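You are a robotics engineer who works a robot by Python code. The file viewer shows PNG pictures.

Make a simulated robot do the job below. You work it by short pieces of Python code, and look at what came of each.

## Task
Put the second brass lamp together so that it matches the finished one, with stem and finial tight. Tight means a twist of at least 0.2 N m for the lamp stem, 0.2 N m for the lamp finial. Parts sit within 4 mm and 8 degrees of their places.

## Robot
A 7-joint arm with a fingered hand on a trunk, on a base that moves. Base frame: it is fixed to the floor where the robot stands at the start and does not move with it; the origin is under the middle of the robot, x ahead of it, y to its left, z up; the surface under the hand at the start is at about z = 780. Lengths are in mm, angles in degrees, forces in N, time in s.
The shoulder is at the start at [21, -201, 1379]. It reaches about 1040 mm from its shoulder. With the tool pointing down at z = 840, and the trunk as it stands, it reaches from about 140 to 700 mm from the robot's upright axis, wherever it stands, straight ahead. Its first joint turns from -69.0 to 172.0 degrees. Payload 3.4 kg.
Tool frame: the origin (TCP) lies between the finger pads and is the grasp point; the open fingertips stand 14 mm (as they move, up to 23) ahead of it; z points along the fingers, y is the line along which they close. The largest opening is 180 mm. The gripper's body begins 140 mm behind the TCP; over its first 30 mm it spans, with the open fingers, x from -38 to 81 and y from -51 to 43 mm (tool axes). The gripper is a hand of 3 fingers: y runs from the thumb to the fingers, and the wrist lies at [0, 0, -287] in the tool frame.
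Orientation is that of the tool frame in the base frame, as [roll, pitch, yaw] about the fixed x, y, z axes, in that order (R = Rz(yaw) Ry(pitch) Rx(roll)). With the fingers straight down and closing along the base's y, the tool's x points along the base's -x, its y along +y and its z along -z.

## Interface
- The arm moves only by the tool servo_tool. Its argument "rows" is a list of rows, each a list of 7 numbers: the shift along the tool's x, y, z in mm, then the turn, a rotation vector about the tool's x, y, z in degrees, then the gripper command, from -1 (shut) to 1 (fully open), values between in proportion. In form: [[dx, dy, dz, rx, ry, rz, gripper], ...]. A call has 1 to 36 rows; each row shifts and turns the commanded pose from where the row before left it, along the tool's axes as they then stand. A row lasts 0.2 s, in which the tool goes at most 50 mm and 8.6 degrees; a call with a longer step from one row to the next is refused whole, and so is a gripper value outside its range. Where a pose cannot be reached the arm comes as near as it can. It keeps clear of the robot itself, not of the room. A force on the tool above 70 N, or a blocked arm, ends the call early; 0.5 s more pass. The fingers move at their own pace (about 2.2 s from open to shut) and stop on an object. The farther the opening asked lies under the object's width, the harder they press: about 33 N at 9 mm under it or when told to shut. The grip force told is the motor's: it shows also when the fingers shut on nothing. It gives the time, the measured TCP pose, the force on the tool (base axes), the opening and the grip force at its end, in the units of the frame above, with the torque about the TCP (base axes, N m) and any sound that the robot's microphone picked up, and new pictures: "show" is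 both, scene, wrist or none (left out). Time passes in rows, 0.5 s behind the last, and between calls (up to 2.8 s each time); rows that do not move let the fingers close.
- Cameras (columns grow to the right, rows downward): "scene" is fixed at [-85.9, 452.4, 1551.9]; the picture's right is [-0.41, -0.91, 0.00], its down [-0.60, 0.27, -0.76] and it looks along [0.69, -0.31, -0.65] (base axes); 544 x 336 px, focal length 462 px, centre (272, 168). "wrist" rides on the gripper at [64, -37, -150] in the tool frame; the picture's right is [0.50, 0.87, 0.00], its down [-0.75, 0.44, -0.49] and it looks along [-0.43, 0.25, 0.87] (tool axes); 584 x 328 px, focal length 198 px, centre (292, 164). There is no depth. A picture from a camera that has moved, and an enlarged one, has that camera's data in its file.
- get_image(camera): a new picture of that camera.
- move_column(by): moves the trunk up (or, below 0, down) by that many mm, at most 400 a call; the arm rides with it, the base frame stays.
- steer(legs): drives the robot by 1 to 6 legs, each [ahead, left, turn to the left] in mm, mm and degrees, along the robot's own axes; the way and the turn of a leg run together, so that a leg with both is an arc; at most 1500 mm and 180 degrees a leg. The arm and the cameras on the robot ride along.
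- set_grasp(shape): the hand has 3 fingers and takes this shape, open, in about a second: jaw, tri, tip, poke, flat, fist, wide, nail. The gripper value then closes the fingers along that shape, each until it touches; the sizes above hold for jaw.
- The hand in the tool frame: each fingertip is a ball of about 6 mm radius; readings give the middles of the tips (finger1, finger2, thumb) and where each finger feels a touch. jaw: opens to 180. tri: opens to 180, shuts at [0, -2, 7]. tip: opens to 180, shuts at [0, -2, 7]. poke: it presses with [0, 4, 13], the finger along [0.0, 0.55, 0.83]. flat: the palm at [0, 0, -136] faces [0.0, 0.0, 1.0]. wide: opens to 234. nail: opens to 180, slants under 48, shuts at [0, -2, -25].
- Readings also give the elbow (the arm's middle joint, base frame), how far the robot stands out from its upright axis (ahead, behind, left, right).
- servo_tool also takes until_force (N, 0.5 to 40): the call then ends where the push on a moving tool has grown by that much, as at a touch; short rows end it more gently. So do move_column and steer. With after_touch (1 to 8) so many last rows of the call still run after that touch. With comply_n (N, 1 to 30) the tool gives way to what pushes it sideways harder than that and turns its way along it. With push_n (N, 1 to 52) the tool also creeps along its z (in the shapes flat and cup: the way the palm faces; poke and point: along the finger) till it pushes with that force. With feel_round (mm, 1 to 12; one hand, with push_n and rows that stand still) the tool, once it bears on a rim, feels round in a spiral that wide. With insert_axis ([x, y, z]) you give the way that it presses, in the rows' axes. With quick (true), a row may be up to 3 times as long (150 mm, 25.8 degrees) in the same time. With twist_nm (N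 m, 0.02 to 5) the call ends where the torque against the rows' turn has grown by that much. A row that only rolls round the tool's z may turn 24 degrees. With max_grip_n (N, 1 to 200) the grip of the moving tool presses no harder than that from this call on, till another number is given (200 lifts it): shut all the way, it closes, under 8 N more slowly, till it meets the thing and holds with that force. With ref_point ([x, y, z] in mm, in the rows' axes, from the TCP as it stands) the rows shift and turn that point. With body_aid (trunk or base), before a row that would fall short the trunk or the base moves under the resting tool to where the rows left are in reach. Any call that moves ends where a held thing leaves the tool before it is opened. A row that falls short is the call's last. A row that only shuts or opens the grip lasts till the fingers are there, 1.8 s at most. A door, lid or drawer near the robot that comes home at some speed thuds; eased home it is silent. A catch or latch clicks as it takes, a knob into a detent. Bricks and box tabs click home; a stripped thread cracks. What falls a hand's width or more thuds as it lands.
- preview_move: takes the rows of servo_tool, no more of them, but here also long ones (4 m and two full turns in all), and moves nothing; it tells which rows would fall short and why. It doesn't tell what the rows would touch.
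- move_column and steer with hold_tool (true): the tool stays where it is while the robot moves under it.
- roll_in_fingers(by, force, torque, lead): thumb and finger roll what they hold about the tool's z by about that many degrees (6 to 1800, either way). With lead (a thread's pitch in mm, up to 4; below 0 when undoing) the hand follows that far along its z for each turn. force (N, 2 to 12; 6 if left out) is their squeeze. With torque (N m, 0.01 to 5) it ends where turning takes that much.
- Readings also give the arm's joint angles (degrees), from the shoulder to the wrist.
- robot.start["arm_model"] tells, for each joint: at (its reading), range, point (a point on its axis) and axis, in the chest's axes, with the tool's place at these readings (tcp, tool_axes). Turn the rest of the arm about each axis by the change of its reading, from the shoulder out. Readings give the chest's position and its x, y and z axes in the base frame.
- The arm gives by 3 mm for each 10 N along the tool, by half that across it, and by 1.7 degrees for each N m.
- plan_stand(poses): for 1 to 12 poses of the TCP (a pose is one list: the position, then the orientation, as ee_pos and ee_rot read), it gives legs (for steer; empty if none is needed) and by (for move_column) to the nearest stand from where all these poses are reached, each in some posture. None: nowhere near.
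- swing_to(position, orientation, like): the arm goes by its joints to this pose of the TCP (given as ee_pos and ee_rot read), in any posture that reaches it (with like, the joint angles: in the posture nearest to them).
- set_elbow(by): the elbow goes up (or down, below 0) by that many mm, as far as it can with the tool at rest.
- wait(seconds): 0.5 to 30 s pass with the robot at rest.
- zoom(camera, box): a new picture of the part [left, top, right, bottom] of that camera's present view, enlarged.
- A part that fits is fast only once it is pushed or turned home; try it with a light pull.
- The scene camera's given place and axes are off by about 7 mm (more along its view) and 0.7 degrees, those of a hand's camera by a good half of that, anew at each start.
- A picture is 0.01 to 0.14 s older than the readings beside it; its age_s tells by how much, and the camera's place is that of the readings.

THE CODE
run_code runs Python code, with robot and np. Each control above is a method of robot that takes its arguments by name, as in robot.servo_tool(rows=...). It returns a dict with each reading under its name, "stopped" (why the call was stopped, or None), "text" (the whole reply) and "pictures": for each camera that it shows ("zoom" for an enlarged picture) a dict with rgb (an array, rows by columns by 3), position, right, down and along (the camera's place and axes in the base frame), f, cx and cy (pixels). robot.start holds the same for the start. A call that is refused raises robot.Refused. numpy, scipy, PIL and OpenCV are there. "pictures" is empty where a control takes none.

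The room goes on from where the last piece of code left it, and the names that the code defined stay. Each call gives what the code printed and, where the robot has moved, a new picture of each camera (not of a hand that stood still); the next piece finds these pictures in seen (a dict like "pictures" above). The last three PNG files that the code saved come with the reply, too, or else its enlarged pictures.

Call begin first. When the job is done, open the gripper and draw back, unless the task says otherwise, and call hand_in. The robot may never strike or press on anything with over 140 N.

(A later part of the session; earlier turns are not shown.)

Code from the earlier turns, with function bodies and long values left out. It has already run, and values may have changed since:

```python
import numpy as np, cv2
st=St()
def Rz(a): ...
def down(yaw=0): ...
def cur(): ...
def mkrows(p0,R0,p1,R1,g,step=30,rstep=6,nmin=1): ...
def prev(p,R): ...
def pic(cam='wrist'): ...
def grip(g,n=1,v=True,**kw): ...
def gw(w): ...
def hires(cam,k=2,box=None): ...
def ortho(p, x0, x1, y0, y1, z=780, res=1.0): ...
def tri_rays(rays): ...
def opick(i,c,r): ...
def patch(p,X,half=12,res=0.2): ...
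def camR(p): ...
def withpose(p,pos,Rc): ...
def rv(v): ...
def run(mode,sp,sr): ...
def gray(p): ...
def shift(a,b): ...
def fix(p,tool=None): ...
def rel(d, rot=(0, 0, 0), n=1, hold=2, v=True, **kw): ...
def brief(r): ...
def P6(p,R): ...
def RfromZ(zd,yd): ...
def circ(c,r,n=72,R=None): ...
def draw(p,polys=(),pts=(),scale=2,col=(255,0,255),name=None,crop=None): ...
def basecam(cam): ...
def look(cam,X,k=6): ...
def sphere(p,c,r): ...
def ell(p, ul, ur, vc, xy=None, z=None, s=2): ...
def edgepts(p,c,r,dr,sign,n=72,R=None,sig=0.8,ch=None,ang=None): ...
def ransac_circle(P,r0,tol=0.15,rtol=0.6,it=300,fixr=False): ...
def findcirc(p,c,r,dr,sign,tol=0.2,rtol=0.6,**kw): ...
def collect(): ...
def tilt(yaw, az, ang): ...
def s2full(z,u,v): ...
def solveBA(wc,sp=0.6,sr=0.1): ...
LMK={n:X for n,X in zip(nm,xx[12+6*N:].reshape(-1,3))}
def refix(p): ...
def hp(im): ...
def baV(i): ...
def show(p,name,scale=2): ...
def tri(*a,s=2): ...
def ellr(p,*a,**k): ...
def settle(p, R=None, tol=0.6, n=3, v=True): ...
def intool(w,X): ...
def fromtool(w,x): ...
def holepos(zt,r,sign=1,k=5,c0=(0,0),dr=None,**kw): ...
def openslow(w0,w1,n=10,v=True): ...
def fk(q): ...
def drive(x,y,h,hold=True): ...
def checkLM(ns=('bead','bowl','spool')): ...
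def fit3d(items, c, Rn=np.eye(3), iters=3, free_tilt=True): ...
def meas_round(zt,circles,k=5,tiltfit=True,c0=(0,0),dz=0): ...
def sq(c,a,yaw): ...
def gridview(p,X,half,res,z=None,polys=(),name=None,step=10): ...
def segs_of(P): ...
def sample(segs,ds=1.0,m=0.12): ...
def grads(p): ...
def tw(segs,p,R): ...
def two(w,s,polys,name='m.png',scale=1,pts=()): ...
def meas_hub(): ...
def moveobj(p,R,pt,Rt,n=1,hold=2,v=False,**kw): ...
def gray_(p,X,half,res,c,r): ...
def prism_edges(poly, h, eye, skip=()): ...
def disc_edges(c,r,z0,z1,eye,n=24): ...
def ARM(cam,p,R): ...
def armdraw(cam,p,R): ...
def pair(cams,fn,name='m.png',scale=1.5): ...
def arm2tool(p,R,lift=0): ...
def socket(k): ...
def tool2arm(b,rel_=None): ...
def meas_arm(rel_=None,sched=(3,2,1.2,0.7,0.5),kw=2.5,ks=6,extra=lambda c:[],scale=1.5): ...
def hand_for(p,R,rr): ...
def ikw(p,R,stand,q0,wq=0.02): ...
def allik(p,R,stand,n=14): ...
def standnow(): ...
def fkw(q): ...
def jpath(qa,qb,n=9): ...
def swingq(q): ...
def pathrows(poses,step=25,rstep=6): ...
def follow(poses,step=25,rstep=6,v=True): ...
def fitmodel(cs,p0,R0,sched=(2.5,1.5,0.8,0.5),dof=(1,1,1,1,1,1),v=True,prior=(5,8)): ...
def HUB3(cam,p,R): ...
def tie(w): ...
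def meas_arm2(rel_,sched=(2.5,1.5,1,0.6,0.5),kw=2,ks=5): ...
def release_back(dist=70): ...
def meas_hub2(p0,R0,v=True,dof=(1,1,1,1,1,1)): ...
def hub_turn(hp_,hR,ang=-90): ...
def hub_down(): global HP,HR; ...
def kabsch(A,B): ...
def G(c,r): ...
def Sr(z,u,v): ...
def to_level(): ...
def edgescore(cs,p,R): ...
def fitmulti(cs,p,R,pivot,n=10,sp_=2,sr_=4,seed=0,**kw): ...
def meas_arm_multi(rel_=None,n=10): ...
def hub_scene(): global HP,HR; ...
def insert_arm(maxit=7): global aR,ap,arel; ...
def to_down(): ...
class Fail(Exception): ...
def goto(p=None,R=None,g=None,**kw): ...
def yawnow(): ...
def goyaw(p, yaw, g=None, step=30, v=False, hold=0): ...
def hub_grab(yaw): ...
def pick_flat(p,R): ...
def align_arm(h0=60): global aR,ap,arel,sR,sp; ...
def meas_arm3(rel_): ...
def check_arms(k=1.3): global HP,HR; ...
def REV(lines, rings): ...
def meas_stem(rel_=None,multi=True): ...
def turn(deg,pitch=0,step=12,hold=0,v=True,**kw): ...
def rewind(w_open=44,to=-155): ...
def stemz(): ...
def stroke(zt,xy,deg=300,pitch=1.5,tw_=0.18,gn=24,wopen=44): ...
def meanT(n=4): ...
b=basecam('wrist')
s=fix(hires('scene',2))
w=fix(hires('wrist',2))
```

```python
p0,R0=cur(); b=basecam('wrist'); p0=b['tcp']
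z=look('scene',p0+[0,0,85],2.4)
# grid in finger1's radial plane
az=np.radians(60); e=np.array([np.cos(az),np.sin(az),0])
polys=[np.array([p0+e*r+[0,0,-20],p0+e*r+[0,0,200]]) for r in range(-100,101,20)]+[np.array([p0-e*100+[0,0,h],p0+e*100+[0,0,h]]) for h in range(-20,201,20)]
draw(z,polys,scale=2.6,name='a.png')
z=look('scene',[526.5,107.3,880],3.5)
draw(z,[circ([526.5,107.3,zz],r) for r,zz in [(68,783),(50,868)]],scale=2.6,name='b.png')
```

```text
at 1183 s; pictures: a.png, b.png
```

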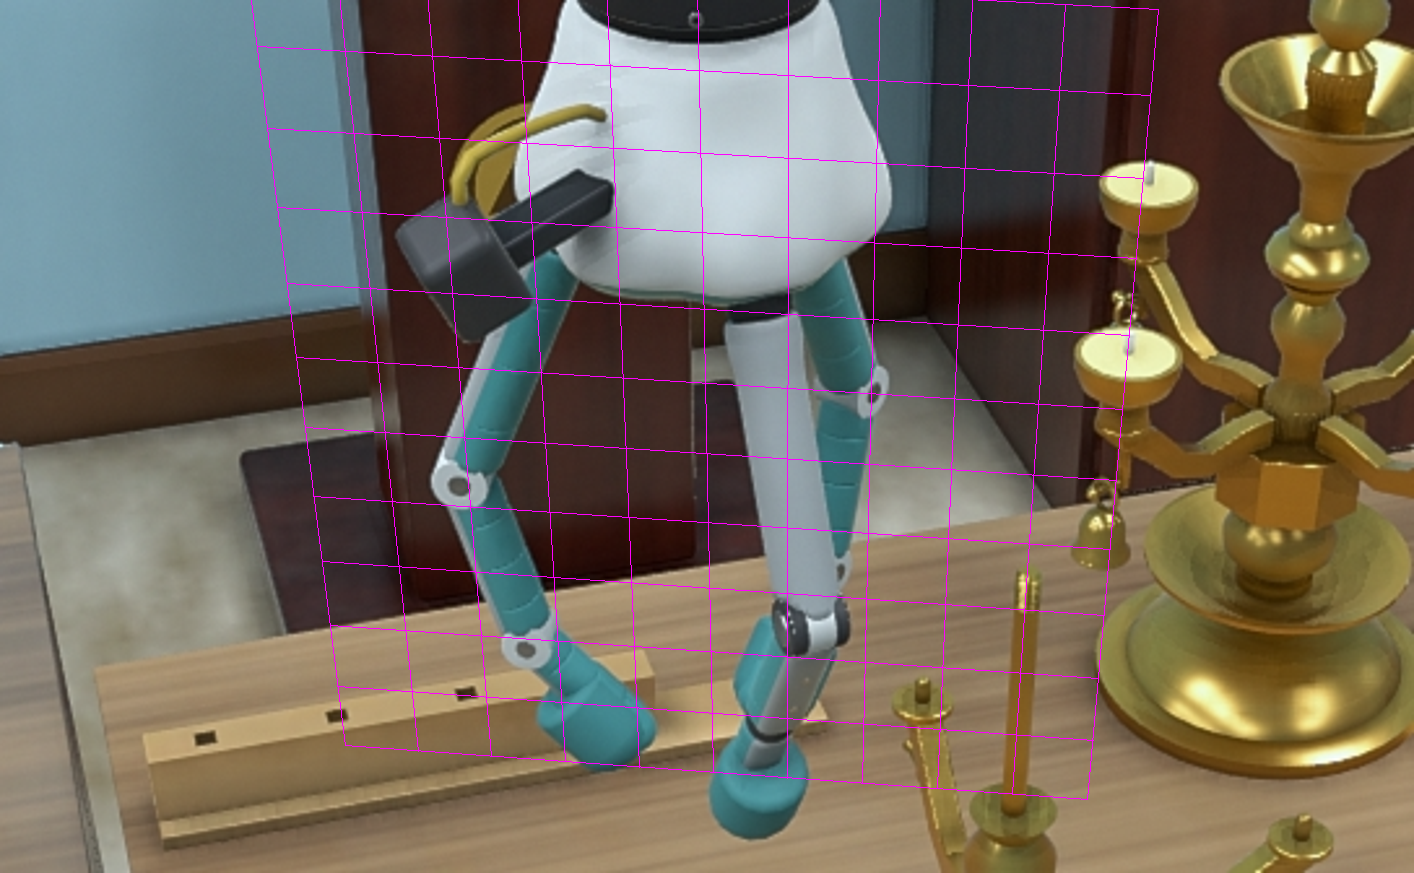

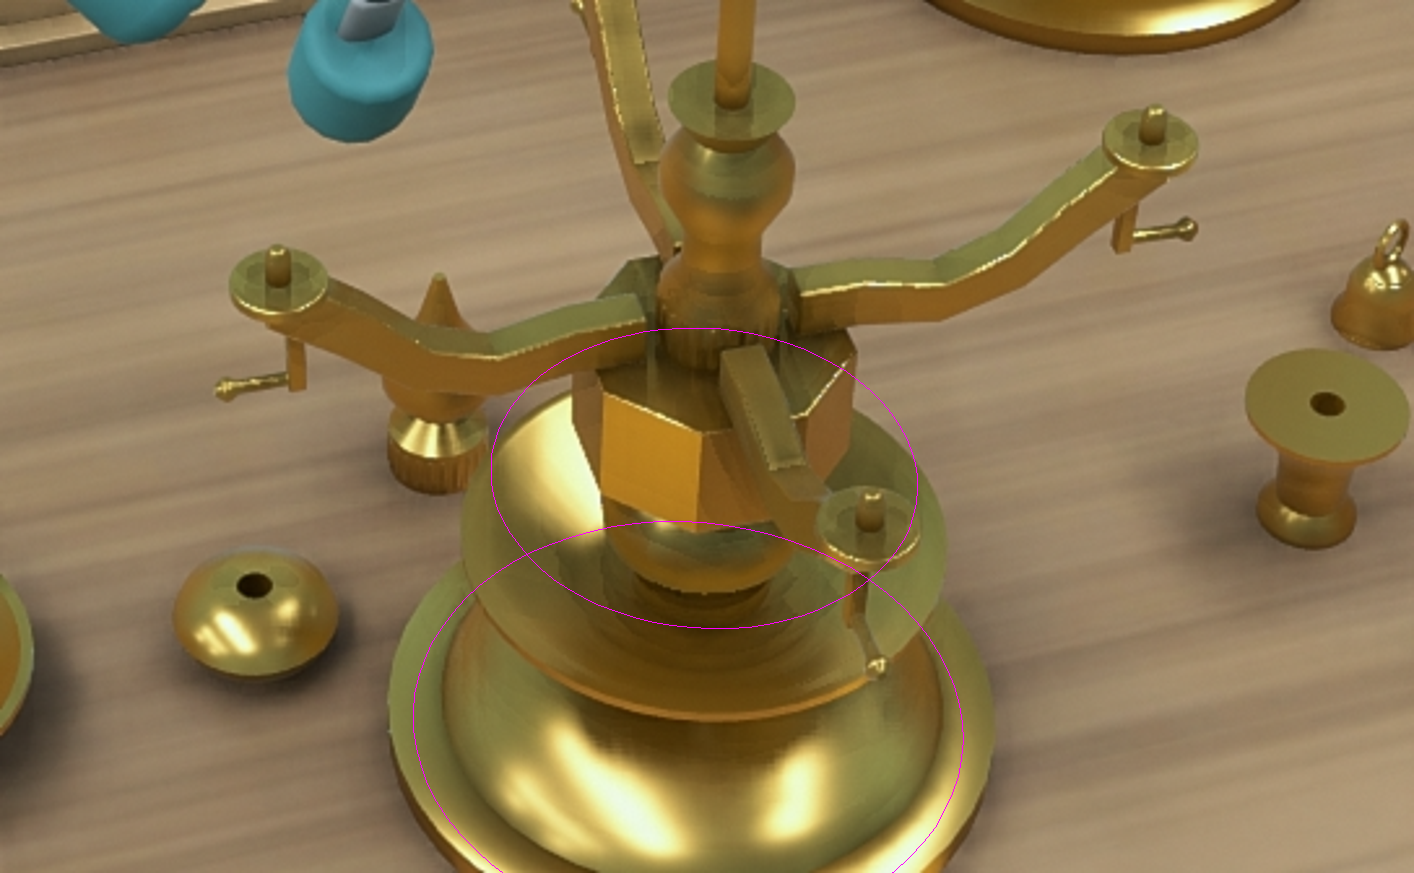

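```python
from scipy.spatial import cKDTree
def handsph(w):
    S=[]; tip=np.array([w/2+6,-7.]); dj=tip+[28-max(0,w-30)*0.12,27+max(0,w-30)*0.06]; ba=np.array([33,135.]); L1,L2=73.4,50
    d=np.linalg.norm(dj-ba); u=(dj-ba)/d; a=(L1**2-L2**2+d*d)/(2*d); h=np.sqrt(max(L1**2-a*a,0)); n=np.array([-u[1],u[0]]); n=n*np.sign(n[0]); kn=ba+u*a+n*h
    for i,azt in enumerate((30,150,270)):
        e=np.array([np.cos(np.radians(azt)),np.sin(np.radians(azt))])
        for A,B,r0,r1 in ((tip,dj,6,7.5),(dj,kn,7.5,9),(kn,ba,9,10)):
            for t in np.linspace(0,1,12): q=A+(B-A)*t; S.append([*(e*q[0]),-q[1],r0+(r1-r0)*t,i])
    for h_,r_ in ((140,36),(150,37),(165,30),(180,25),(200,24),(230,30),(260,32),(290,35)):
        for a in range(0,360,15): S.append([r_*np.cos(np.radians(a)),r_*np.sin(np.radians(a)),-h_,11,3])
    for a in range(0,360,45): S.append([15*np.cos(np.radians(a)),15*np.sin(np.radians(a)),-142,11,3])
    S.append([0,0,-142,11,3]); S.append([70,-40,-158,22,4]); S.append([50,-29,-165,14,4])
    return np.array(S)
def revpts(c,prof,n=48):
    P=[]; prof=np.array(prof,float)
    for A,B in zip(prof[:-1],prof[1:]):
        for t in np.linspace(0,1,max(2,int(np.linalg.norm(B-A)/3))):
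            r,z=A+(B-A)*t; m=max(6,int(r*2)); a=np.linspace(0,2*np.pi,m,endpoint=False); P+=list(np.c_[c[0]+r*np.cos(a),c[1]+r*np.sin(a),np.full(m,z)])
    return np.array(P)
def armpts(azd,c=(527.2,106.3)):
    P=[]
    for A,B,hw in (((18,6),(45,8),5),((45,8),(77,33),5),((77.6,38),(77.6,48),3),((75,33),(75,7),2),((76,8.7),(93,9.4),2.5)):
        for t in np.linspace(0,1,14):
            q=np.array(A)+(np.array(B)-np.array(A))*t
            for dy in(-hw,hw):
                for dz in(-hw,hw): P.append([q[0]+22.4,dy,q[1]+dz*(hw>3)])
    for a in range(0,360,20):
        for z in (36.2,39.2): P.append([100+11*np.cos(np.radians(a)),11*np.sin(np.radians(a)),z])
    return np.array(P)@Rz(azd).T+[c[0],c[1],911.3]
LAMPC=np.array([526.8,106.8])
OBS={'lamp':revpts(LAMPC,[(75,781),(75,787),(62,792),(55,812),(20,825),(58,843),(20,843),(26,865),(35,880),(35,911),(14,912),(15,965),(14,981),(4,982),(4,1073)])}
for k in range(4): OBS['arm%d'%k]=armpts(-9.8+90*k)
OBS['bowl']=revpts((609.3,296.9),[(15,781),(45.5,803)])
OBS['finial']=revpts((635.5,127.1),[(13,781),(13,793),(15,813),(1,847)])
OBS['bead']=revpts((595.4,194.8),[(10,781),(21,790),(8,801)])
OBS['spool']=revpts((527.1,-73.9),[(12.6,781),(10,800),(20,820)])
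for k in 'ABCD': OBS['cup'+k]=revpts(LMK['cup'+k],[(10.5,781),(10,795),(20.5,811),(1,811),(1,820)])
for i,c in enumerate([(409,180),(392,17),(365,-135),(582,-130)]): OBS['bell%d'%i]=revpts(c,[(12.4,781),(9,802),(5,821)])
OBS['ref']=revpts((777.3,-157.4),[(75,781),(125,880),(125,990),(46,1000),(46,1067),(3,1131)])
OBS['files']=np.array([[x,-275,z] for x in range(380,760,8) for z in range(781,1030,8)],float)
_tr={}
def clear(p,R,w,skip=(),sweep=0,det=False):
    S=handsph(w); out={}
    for k,P in OBS.items():
        if k in skip: continue
        if k not in _tr or _tr[k][0] is not P: _tr[k]=(P,cKDTree(P))
        best=1e9
        for dz in np.arange(0,sweep+1,8):
            C=S[:,:3]@R.T+p+[0,0,dz]; d=_tr[k][1].query(C,distance_upper_bound=80)[0]-S[:,3]; i=d.argmin()
            if d[i]<best: best=d[i]; out[k]=(round(d[i],1),int(S[i,4]),int(dz))
    if det: return {k:v for k,v in out.items() if v[0]<30}
    return min([v[0] for v in out.values()]+[99])
for ang in (0,5):
  for yaw in range(0,360,15):
    R=tilt(yaw,205,ang); c=clear(np.array([595.4,194.8,797.5]),R,52,skip=('bead',),sweep=170,det=True)
    if min(v[0] for v in c.values())>-2: print(ang,yaw,c)
```

```text
at 1183 s; pictures: none, as the robot has not moved
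```

```python
def clear(p,R,w,skip=(),sweep=0,det=False,dirv=(0,0,1)):
    S=handsph(w); out={}; dirv=np.array(dirv,float); dirv/=np.linalg.norm(dirv)
    for k,P in OBS.items():
        if k in skip: continue
        if k not in _tr or _tr[k][0] is not P: _tr[k]=(P,cKDTree(P))
        best=1e9
        for dz in np.arange(0,sweep+1,8):
            C=S[:,:3]@R.T+p+dirv*dz; d=_tr[k][1].query(C,distance_upper_bound=80)[0]-S[:,3]; i=d.argmin()
            if d[i]<best: best=d[i]; out[k]=(round(float(d[i]),1),int(S[i,4]),int(dz))
    if det: return {k:v for k,v in out.items() if v[0]<25}
    return min([v[0] for v in out.values()]+[99])
for ang in (0,5):
  for yaw in range(0,360,15):
    R=tilt(yaw,205,ang); c=clear(np.array([595.4,194.8,797.5]),R,52,skip=('bead',),sweep=170,det=True,dirv=(0.25,0.12,1))
    if min(v[0] for v in c.values())>-4: print(ang,yaw,c)
```

```text
5 0 {'lamp': (7.8, 2, 0), 'arm1': (4.8, 3, 0), 'finial': (18.7, 2, 0)}
5 60 {'lamp': (-3.8, 0, 0), 'arm0': (4.0, 4, 0), 'arm1': (0.4, 0, 40), 'bowl': (2.5, 1, 0), 'finial': (19.0, 2, 0)}
5 105 {'lamp': (-2.5, 0, 0), 'arm1': (4.8, 3, 0)}
5 120 {'lamp': (7.8, 0, 0), 'arm1': (4.8, 3, 0), 'finial': (18.7, 0, 0)}
5 180 {'lamp': (-3.8, 1, 0), 'arm1': (0.4, 1, 40), 'bowl': (2.5, 2, 0), 'finial': (19.0, 0, 0)}
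5 225 {'lamp': (-2.5, 1, 0), 'arm1': (4.8, 3, 0)}
5 240 {'lamp': (7.8, 1, 0), 'arm1': (4.8, 3, 0), 'finial': (18.7, 1, 0)}
5 300 {'lamp': (-3.8, 2, 0), 'arm1': (0.4, 2, 40), 'bowl': (2.5, 0, 0), 'finial': (19.0, 1, 0)}
5 345 {'lamp': (-2.5, 2, 0), 'arm1': (-1.3, 4, 0)}
at 1183 s; pictures: none, as the robot has not moved
```

```python
def pathclear(pts,R,w,skip=()):
    out={}
    for A,B in zip(pts[:-1],pts[1:]):
        A=np.array(A,float);B=np.array(B,float)
        for k,v in clear(A,R,w,skip,sweep=np.linalg.norm(B-A)+1,det=True,dirv=B-A).items():
            if k not in out or v[0]<out[k][0]: out[k]=v
    return out
Rb=tilt(240,200,6.5); G=np.array([595.4,194.8,791.7])-Rb[:,2]*7
path=[G,G-Rb[:,2]*14,G+[22,8,70],G+[45,15,190]]
print(G,pathclear(path,Rb,50,skip=('bead',)))
goto([560,235,1100],down(250),gw(50),v=False)
goto([640,215,1080],Rb,v=False)
goto(path[3],Rb,hold=2)
b=basecam('wrist'); w=look('wrist',LMK['bead'],6); s=look('scene',LMK['bead'],6)
res=findcirc(s,LMK['bead'],4.5,2,1); print(res[:2] if res else None)
two(w,s,[circ(LMK['bead'],4.5),circ(LMK['bead']-[0,0,10],20.8)])
```

```text
[596.14 195.07 798.66] {'lamp': (9.5, 1, 0), 'arm1': (7.0, 2, 0), 'finial': (18.2, 1, 0)}
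t 1187.2 p [642.0, 210.0, 990.7] e [-176.5, 5.3, 60.0] F [0.45, -0.01, 0.11] T [-0.01, 0.04, 0.0] w 50.4 g 0.0 | 
(array([595.33, 194.76, 800.65]), np.float64(4.453328261946518))
at 1187 s; pictures: scene, wrist, m.png
```

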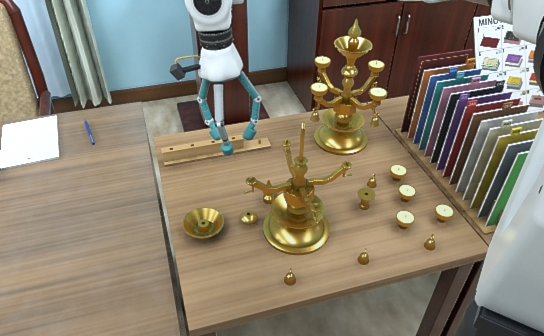

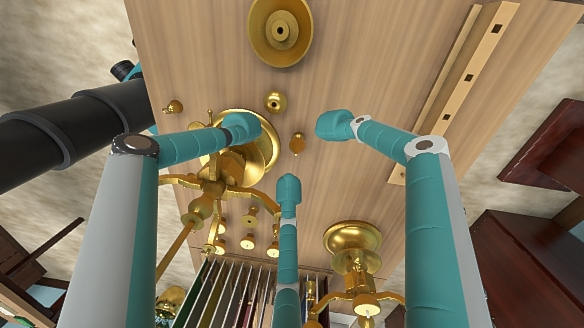

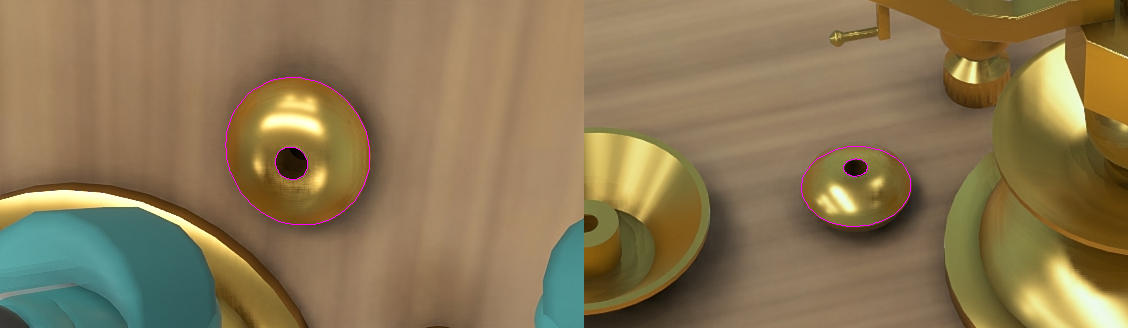

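```python
r=goto(path[2],Rb,step=10,until_force=3,hold=1)
if not r['stopped']: r=goto(path[1],Rb,step=5,until_force=3,hold=2)
b=basecam('wrist'); print(b['tcp']-path[1])
s=look('scene',[580,190,870],2.5); draw(s,scale=2,name='a.png')
```

```text
t 1192.7 p [619.9, 203.8, 867.4] e [-175.8, 4.9, 60.0] F [0.0, 0.2, 1.2] T [0.03, 0.04, 0.03] w 50.4 g 0.1 | 
t 1195.7 p [597.2, 196.6, 811.0] e [-175.7, 4.9, 60.5] F [0.05, -0.12, 0.21] T [0.01, -0.02, 0.01] w 50.4 g 0.1 | 
[-0.69  1.17 -1.01]
at 1196 s; pictures: scene, wrist, a.png
```

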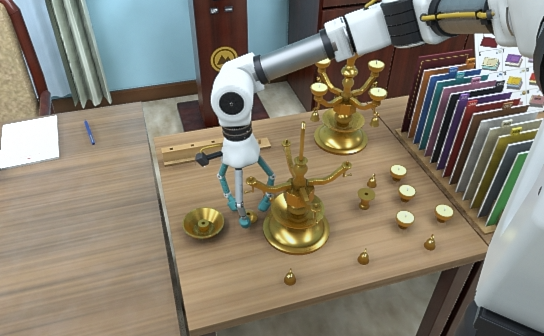

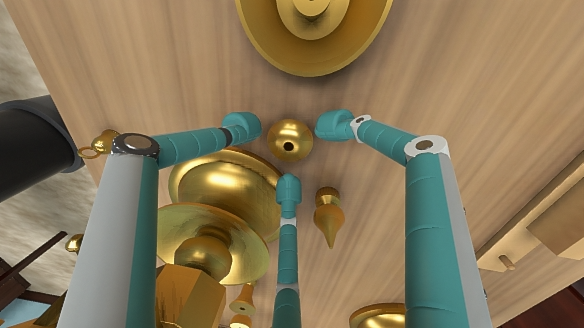

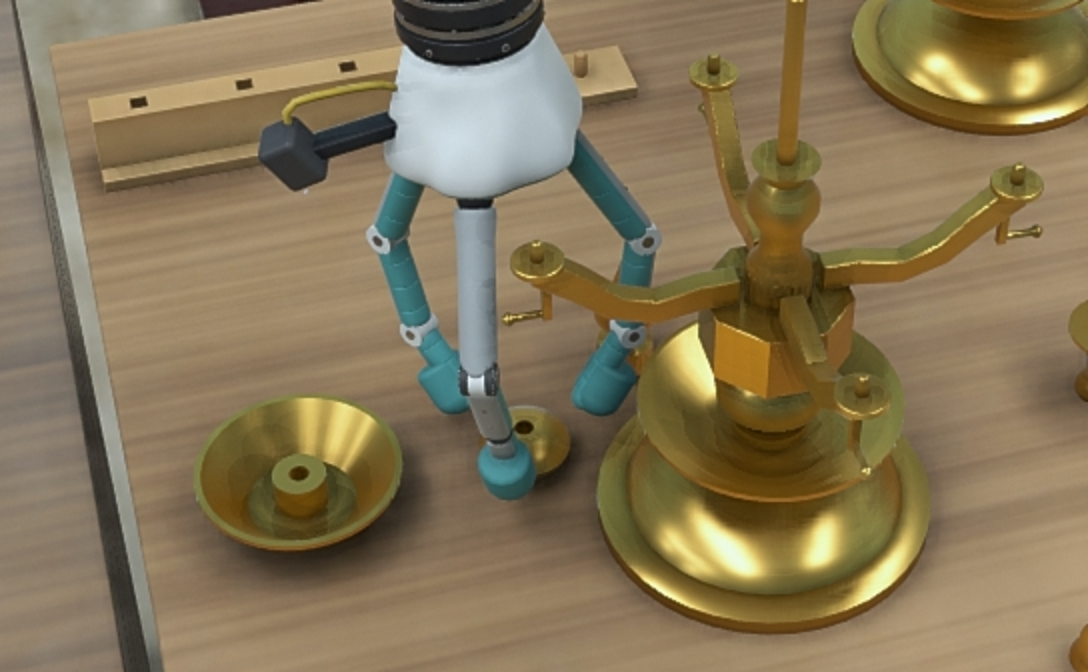

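```python
r=goto(G,Rb,step=3,until_force=2.5,hold=2)
settle(G,Rb,tol=0.8)
r=grip(-1,5,max_grip_n=12); print(r['fingertips'], r['text'].split('fingertips')[1][:300])
r=goto(path[1],Rb,step=4,hold=2)
b=basecam('wrist'); c=fromtool(b,[0,0,-3]); w=look('wrist',c,3.5); s=look('scene',c,6)
two(w,s,[circ(c,4.5)])
```

```text
t 1197.5 p [596.4, 194.7, 799.1] e [-175.6, 4.9, 60.0] F [0.09, 0.08, -0.03] T [0.01, 0.01, -0.01] w 50.4 g 0.0 | 
tcp [595.98 195.02 799.09] err [ 0.17  0.05 -0.43]
t 1199.5 p [596.3, 195.0, 799.4] e [-175.6, 4.8, 60.0] F [-0.35, 0.02, 0.55] T [0.0, -0.05, -0.01] w 35.2 g 8.7 | touch: [[17.9, 9.6, 8.0], [-15.9, 9.6, 7.9], [0.7, -18.4, 8.5]]
[[21.0, 13.1, 7.7], [-19.4, 10.7, 7.0], [-0.3, -21.5, 6.7]] : [[21.0, 13.1, 7.7], [-19.4, 10.7, 7.0], [-0.3, -21.5, 6.7]]
touch: [[17.9, 9.6, 8.0], [-15.9, 9.6, 7.9], [0.7, -18.4, 8.5]]
joint angles: [59.7, 43.3, -87.3, 72.3, -101.4, 70.6, -84.3]
elbow: [530.6, -107.1, 1233.7]
joints allow a turn about the tool's z of: [260.0, -80.0]
trunk travel left (down,
t 1201.0 p [598.7, 194.5, 811.2] e [-175.6, 4.9, 60.0] F [-0.7, -0.07, 0.09] T [-0.05, 0.04, 0.01] w 13.2 g 10.5 | stopped in row 6: the held thing left the tool; the commanded pose is now the measured one
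t 1201.0 p [598.7, 194.5, 811.2] e [-175.6, 4.9, 60.0] F [-0.7, -0.07, 0.09] T [-0.05, 0.04, 0.01] w 13.2 g 10.5 | stopped in row 6: the held thing left the tool; the commanded pose is now the measured one
Traceback (most recent call last):
  File "code124", line 4, in <module>
    r=goto(path[1],Rb,step=4,hold=2)
  File "code88", line 7, in goto
    if 'out of reach' in r['text'] or (r['stopped'] and 'until_force' not in kw): brief(r); raise Fail('move fell short')
                                                                                            ^^^^^^^^^^^^^^^^^^^^^^^^^^^^^
Fail: move fell short
at 1201 s; pictures: scene, wrist
```

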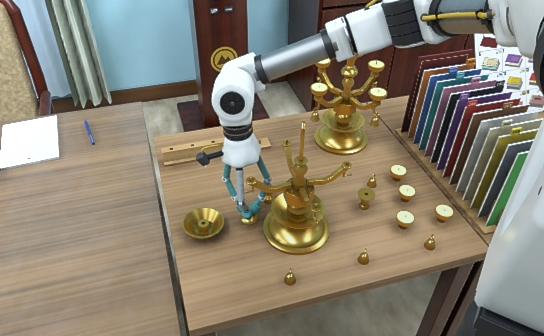

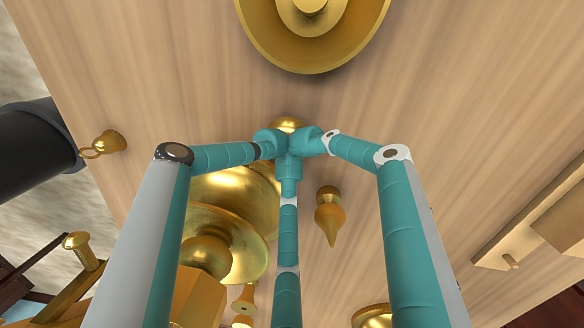

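```python
r=goto(path[1]+[0,0,3],Rb,step=4,hold=1); r=grip(gw(50),5)
w=look('wrist',LMK['bead'],4); s=look('scene',LMK['bead'],6)
res=findcirc(w,LMK['bead'],4.5,2.5,1); print(res[:2] if res else None)
two(w,s,[circ(LMK['bead'],4.5),circ(LMK['bead']-[0,0,10],20.8)])
for P in [(620,200),(630,205),(640,210),(650,215)]:
    best=sorted([(clear(np.array([*P,796.]),down(y),50,skip=('bead',),sweep=170),y) for y in range(180,300,10)])[::-1][:3]; print(P,best)
```

```text
t 1202.3 p [596.3, 195.4, 816.1] e [-175.6, 4.9, 60.0] F [1.4, 0.2, 0.1] T [-0.01, 0.0, 0.0] w 0.0 g 12.1 | 
t 1204.1 p [596.4, 195.6, 816.1] e [-175.6, 4.9, 60.0] F [0.14, 0.02, -0.22] T [-0.02, 0.0, 0.02] w 50.2 g 0.1 | 
(array([593.91, 195.63, 800.65]), np.float64(4.497772888790937))
(620, 200) [(11.1, 220), (8.7, 230), (5.1, 210)]
(630, 205) [(5.3, 230), (4.5, 220), (3.2, 260)]
(640, 210) [(14.3, 260), (10.5, 280), (9.4, 270)]
(650, 215) [(21.7, 260), (20.0, 270), (16.0, 280)]
at 1204 s; pictures: scene, wrist, m.png
```

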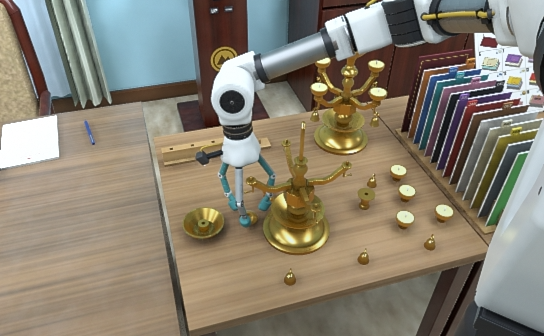

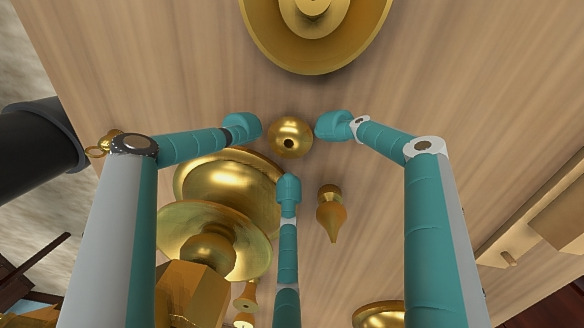

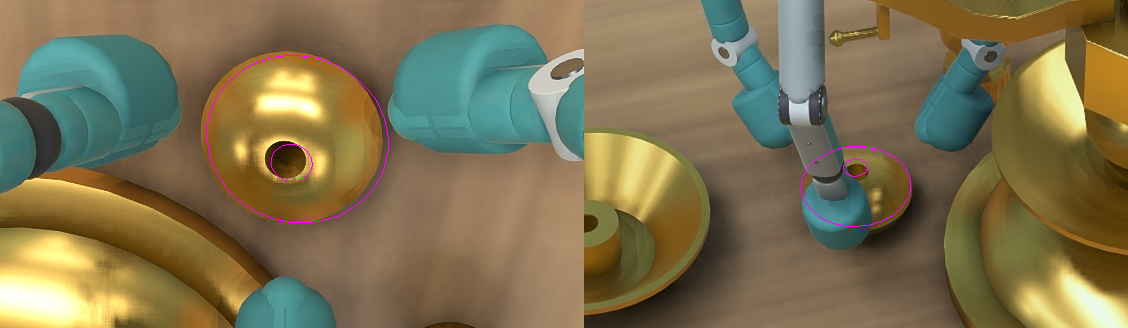

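```python
G=np.array([593.9,195.6,791.6])-Rb[:,2]*7
G2=G+[54,18,0]
print(pathclear([G,G2],Rb,44,skip=('bead',)), clear(np.array([648,213.6,796]),down(255),44,skip=('bead',),det=True))
goto(G-Rb[:,2]*10,Rb,step=4,hold=1,v=False)
r=goto(G,Rb,step=3,until_force=2.5,hold=2)
grip(gw(44),3)
r=goto(G2,Rb,step=4,until_force=3,hold=2)
b=basecam('wrist'); c=fromtool(b,[0,0,-3]); w=look('wrist',c,3.5); s=look('scene',c,5)
two(w,s,[circ(c,4.5)])
```

```text
{'lamp': (10.4, 1, 0), 'arm1': (7.9, 3, 0), 'bowl': (10.8, 2, 56), 'finial': (6.5, 1, 32)} {'bowl': (19.6, 2, 0), 'finial': (21.0, 1, 0)}
t 1206.3 p [595.6, 197.1, 798.0] e [-175.9, 5.0, 59.9] F [-0.26, 0.26, 0.54] T [0.0, 0.01, -0.01] w 50.2 g 0.0 | 
t 1207.3 p [595.5, 197.1, 797.9] e [-175.9, 5.0, 59.9] F [0.08, -0.13, 0.0] T [0.02, -0.01, 0.01] w 44.0 g 0.1 | 
t 1210.7 p [649.4, 211.5, 798.3] e [-175.6, 5.1, 60.4] F [-0.49, -0.29, 1.2] T [0.0, -0.01, 0.01] w 40.8 g 0.8 | touch: [-, [-19.9, 9.3, 8.7], [0.0, -23.2, 8.7]]
at 1211 s; pictures: scene, wrist, m.png
```

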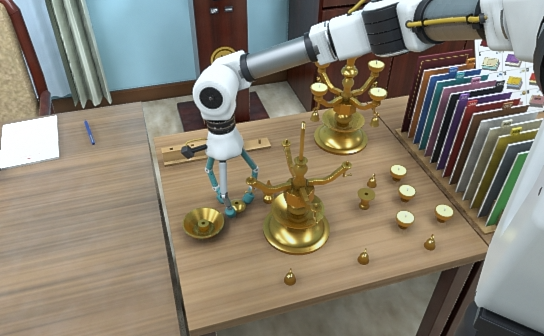

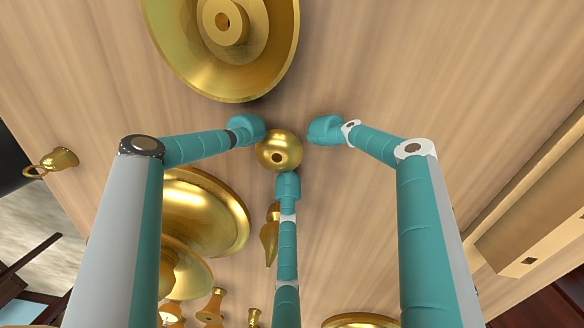

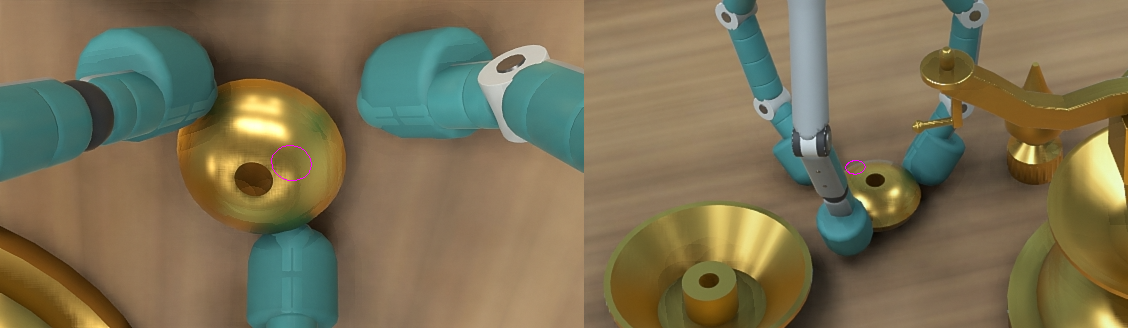

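```python
res=findcirc(s,np.array([640,208,800.65]),4.5,3,1); print(res[:2]); res2=findcirc(w,res[0],4.5,2,1); print(res2[:2]); B=(res[0]+res2[0])/2
print(clear(np.array([B[0],B[1],796]),down(258),50,skip=('bead',),det=True,sweep=200))
r=goto(np.array([B[0]+3,B[1]+1,800]),Rb,step=3,hold=1,v=False)
r=goto(np.array([B[0]+2,B[1]+1,812]),Rb,step=4,hold=1,v=False)
r=goto([B[0],B[1],814],down(258),gw(50),step=4,rstep=3,until_force=3,hold=2)
w=look('wrist',B,3.5); res=findcirc(w,B,4.5,2,1); print(res[:2]); B=res[0]
settle([B[0],B[1],812],down(258))
r=goto([B[0],B[1],795.6],down(258),step=3,until_force=2,hold=2)
print(basecam('wrist')['tcp'])
```

```text
(array([638.63, 206.72, 800.65]), np.float64(4.4117205830189805))
(array([639.67, 207.04, 800.65]), np.float64(4.552608467363784))
{'arm1': (13.5, 2, 80), 'finial': (11.5, 1, 0)}
t 1215.3 p [639.5, 206.9, 814.8] e [-179.7, -0.3, 77.8] F [0.16, -0.16, -0.26] T [-0.01, 0.0, 0.04] w 50.3 g 0.0 | 
(array([639.54, 206.25, 800.65]), np.float64(4.549569349788831))
tcp [639.51 205.63 811.66] err [0.03 0.62 0.34]
t 1220.5 p [640.2, 206.7, 796.6] e [179.6, -0.2, 77.7] F [-0.3, 0.31, -0.06] T [0.01, -0.01, 0.02] w 50.3 g 0.0 | 
[639.15 207.1  795.85]
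at 1221 s; pictures: scene, wrist, 1717_zoom.png
```

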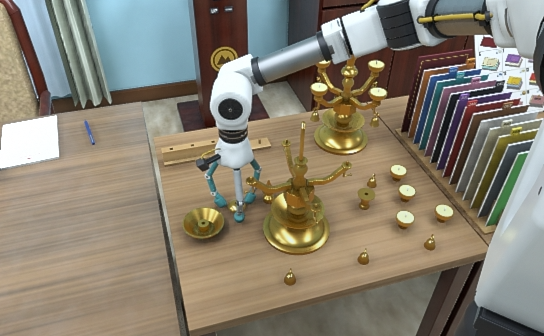

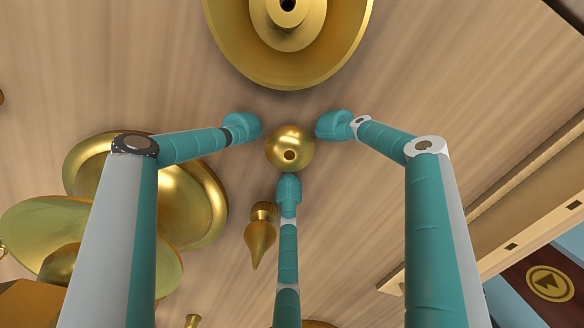

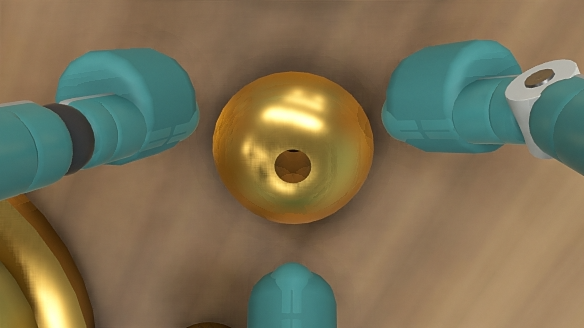

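```python
r=grip(gw(31),8,max_grip_n=12); print(r['fingertips'])
r=rel([0,0,15],n=5,hold=3); print(r['fingertips'])
b=basecam('wrist'); c=fromtool(b,[0,0,-4]); w=look('wrist',c,3.5); s=look('scene',c,6)
two(w,s,[circ(c,4.5),circ(c-[0,0,10],20.8)])
```

```text
t 1223.2 p [640.1, 206.7, 796.4] e [179.6, -0.2, 77.7] F [-0.08, -0.04, -0.03] T [-0.02, 0.02, 0.0] w 37.6 g 11.2 | touch: [[18.3, 9.8, 5.3], [-17.3, 10.0, 4.6], [1.2, -18.8, 4.5]]
[[21.3, 12.5, 7.1], [-19.9, 10.7, 6.9], [0.5, -21.8, 6.4]]
t 1224.9 p [638.8, 208.1, 810.1] e [179.6, -0.2, 77.7] F [0.07, 0.3, -1.62] T [-0.03, 0.01, 0.0] w 36.5 g 12.1 | touch: [[18.2, 10.6, 5.9], [-17.1, 12.0, 5.2], [1.0, -19.0, 4.7]]
[[21.3, 12.5, 7.1], [-19.9, 12.6, 6.9], [0.5, -21.8, 6.4]]
at 1225 s; pictures: scene, wrist, m.png
```

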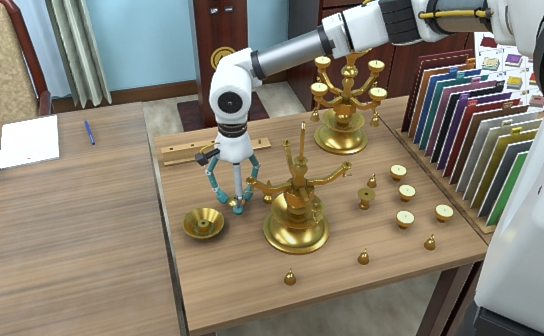

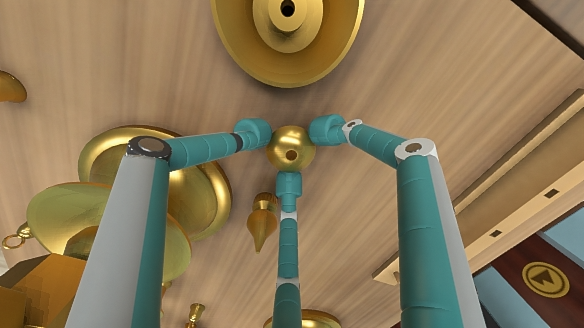

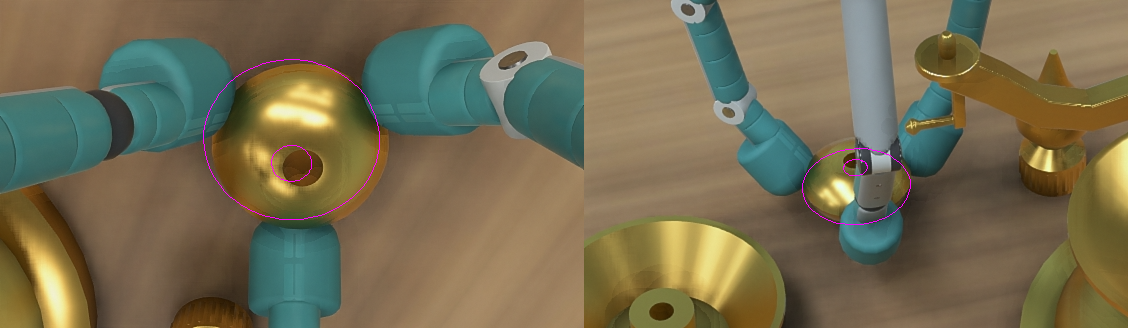

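```python
goto([655,212,900],down(258),step=15,v=False)
goto([655,212,1110],down(258),step=25,v=False)
goto([545,125,1112],down(230),step=20,hold=3)
b=basecam('wrist'); c=fromtool(b,[0,0,-4]); w=look('wrist',c,3); s=look('scene',c-[0,0,15],6)
draw(w,[circ(c,4.5),circ(c-[0,0,10],20.8),circ([526.5,107.3,1072.5],3.9)],scale=2,name='a.png');draw(s,[circ(c,4.5),circ(c-[0,0,10],20.8),circ([526.5,107.3,1072.5],3.9)],scale=2,name='b.png')
```

```text
t 1231.3 p [544.6, 124.7, 1111.1] e [179.8, -0.3, 50.0] F [-0.74, -0.33, -1.12] T [-0.04, 0.0, 0.01] w 36.7 g 11.9 | touch: [[17.2, 10.6, 5.2], [-16.8, 11.2, 4.7], [1.8, -18.3, 5.1]]
at 1231 s; pictures: scene, wrist, a.png, b.png
```

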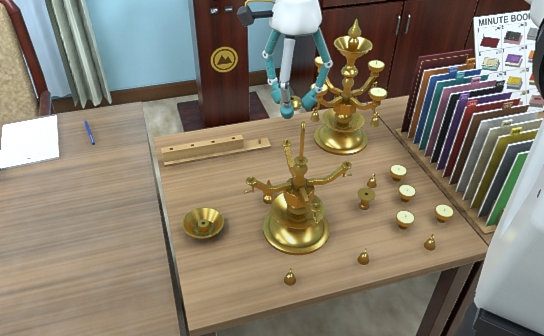

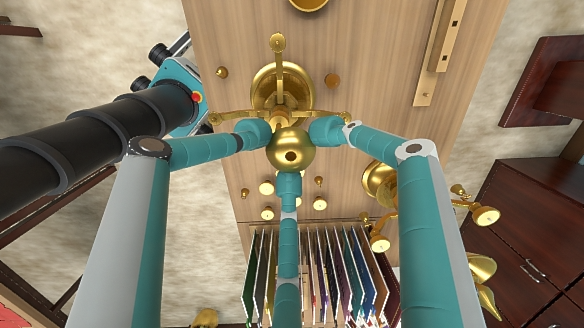

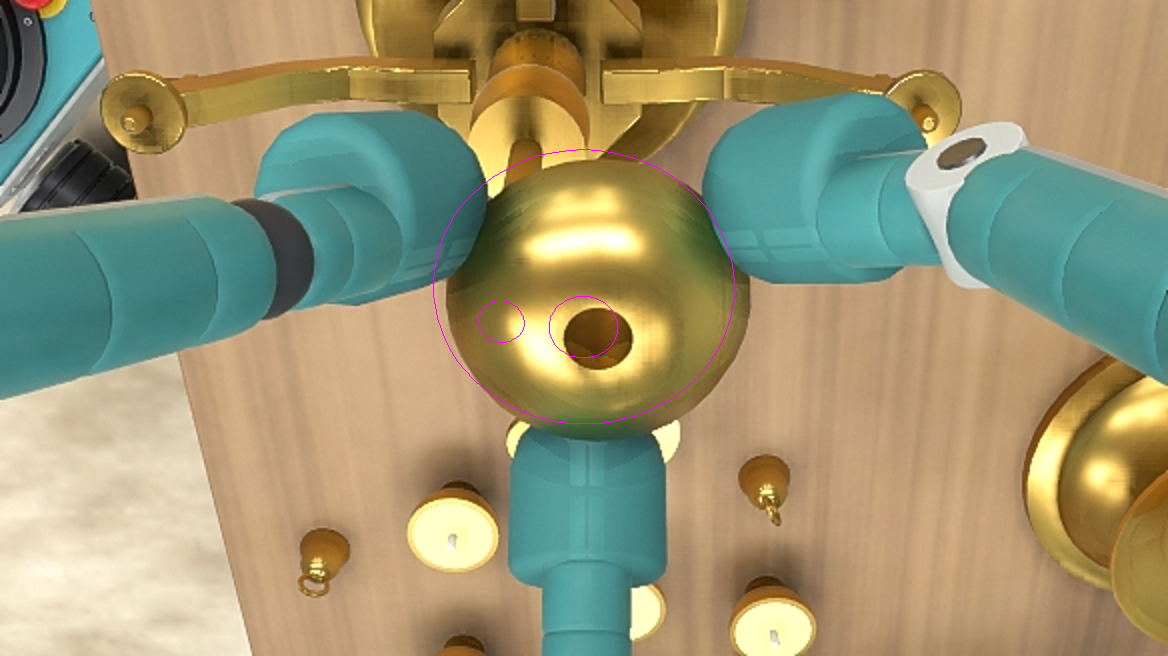

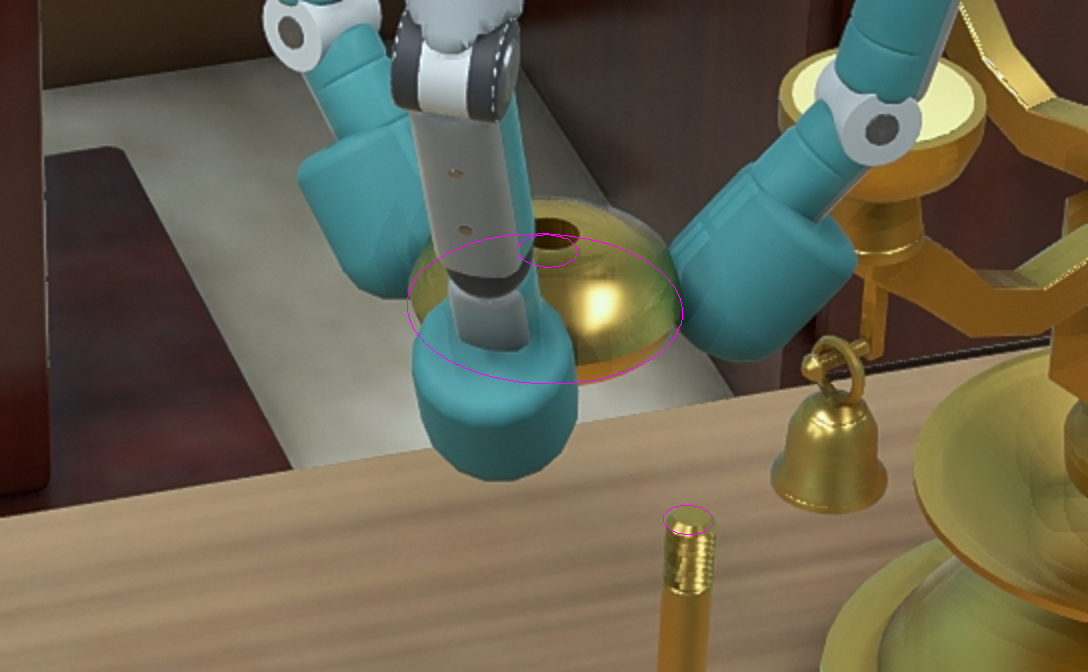

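```python
goto([523,84,1100],down(218),step=10,hold=3)
b=basecam('wrist'); c=fromtool(b,[-1.5,-1,-5]); w=look('wrist',c,6); s=look('scene',c,6)
c,Rn=fit3d([(w,4.5,0,1,2.0),(s,4.5,0,1,2.0)],c,free_tilt=False); print('in tool',intool(w,c))
two(w,s,[circ(c,4.5),circ(c-[0,0,10],20.8)],name='a.png',scale=1.3)
RT=np.array([526.5,107.3,1072.5]); w2=look('wrist',RT,8); s2=look('scene',RT,10)
two(w2,s2,[circ(RT,2.8),circ(RT-[0,0,1.2],3.9),circ(RT-[0,0,12],3.9)],name='b.png',scale=1.3)
```

```text
t 1233.0 p [523.1, 83.0, 1100.1] e [-179.8, -0.3, 38.1] F [-0.35, -0.17, -1.78] T [-0.02, -0.03, -0.01] w 36.8 g 11.6 | touch: [[17.0, 11.1, 5.5], [-15.5, 10.6, 5.6], [2.0, -18.7, 5.1]]
fit c [ 522.18   83.69 1104.39] axis deg [0. 0.] inl 0.32
in tool [ 0.07 -0.27 -4.45]
at 1233 s; pictures: scene, wrist, a.png, b.png
```

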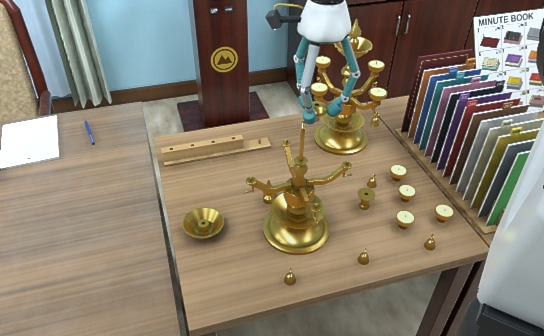

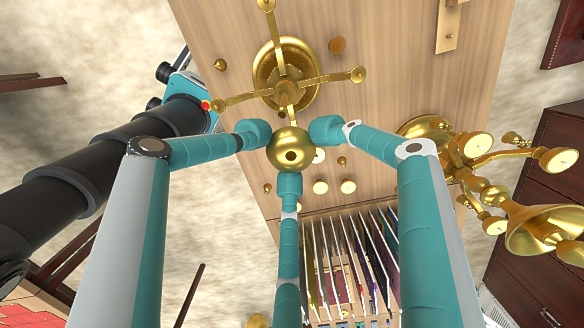

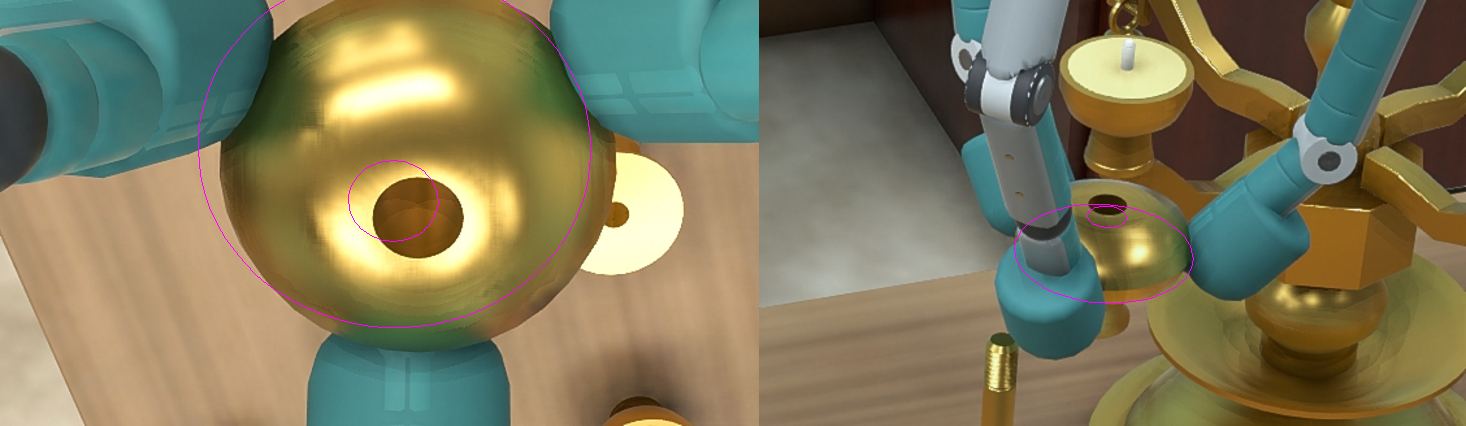

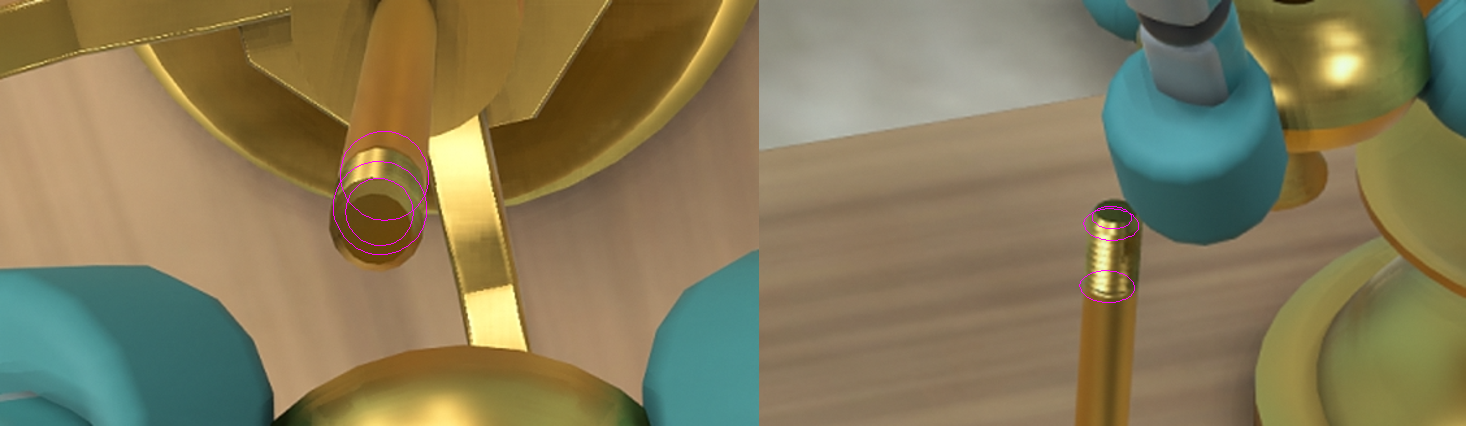

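```python
c,e=tri((w,418.5,217.5),(s,1107-759,205),s=1.3); print(c,e,intool(w,c))
c,Rn=fit3d([(w,4.5,0,1,1.0),(s,4.5,0,1,1.0)],c,free_tilt=False); hb=intool(w,c); print('in tool',hb)
res=findcirc(w,c-[0,0,10],20.8,1.5,-1,rtol=1); print('equator',res[:2] if res else None)
RT,e=tri((w2,377,229),(s2,1113-759,210),s=1.3); print(RT,e)
two(w,s,[circ(c,4.5),circ(c-[0,0,10],20.8)],name='a.png',scale=1.3)
two(w2,s2,[circ(RT,2.8),circ(RT-[0,0,1.2],3.9),circ(RT-[0,0,12],3.9)],name='b.png',scale=1.3)
```

```text
[ 524.29   82.47 1106.38] [0.38 0.38] [ 0.99  1.99 -6.43]
fit c [ 524.09   81.92 1106.19] axis deg [0. 0.] inl 0.59
in tool [ 0.49  2.29 -6.25]
equator (array([ 522.81,   81.5 , 1096.19]), np.float64(20.11024978567184))
[ 526.12  106.98 1074.17] [0.47 0.47]
at 1233 s; pictures: a.png, b.png
```

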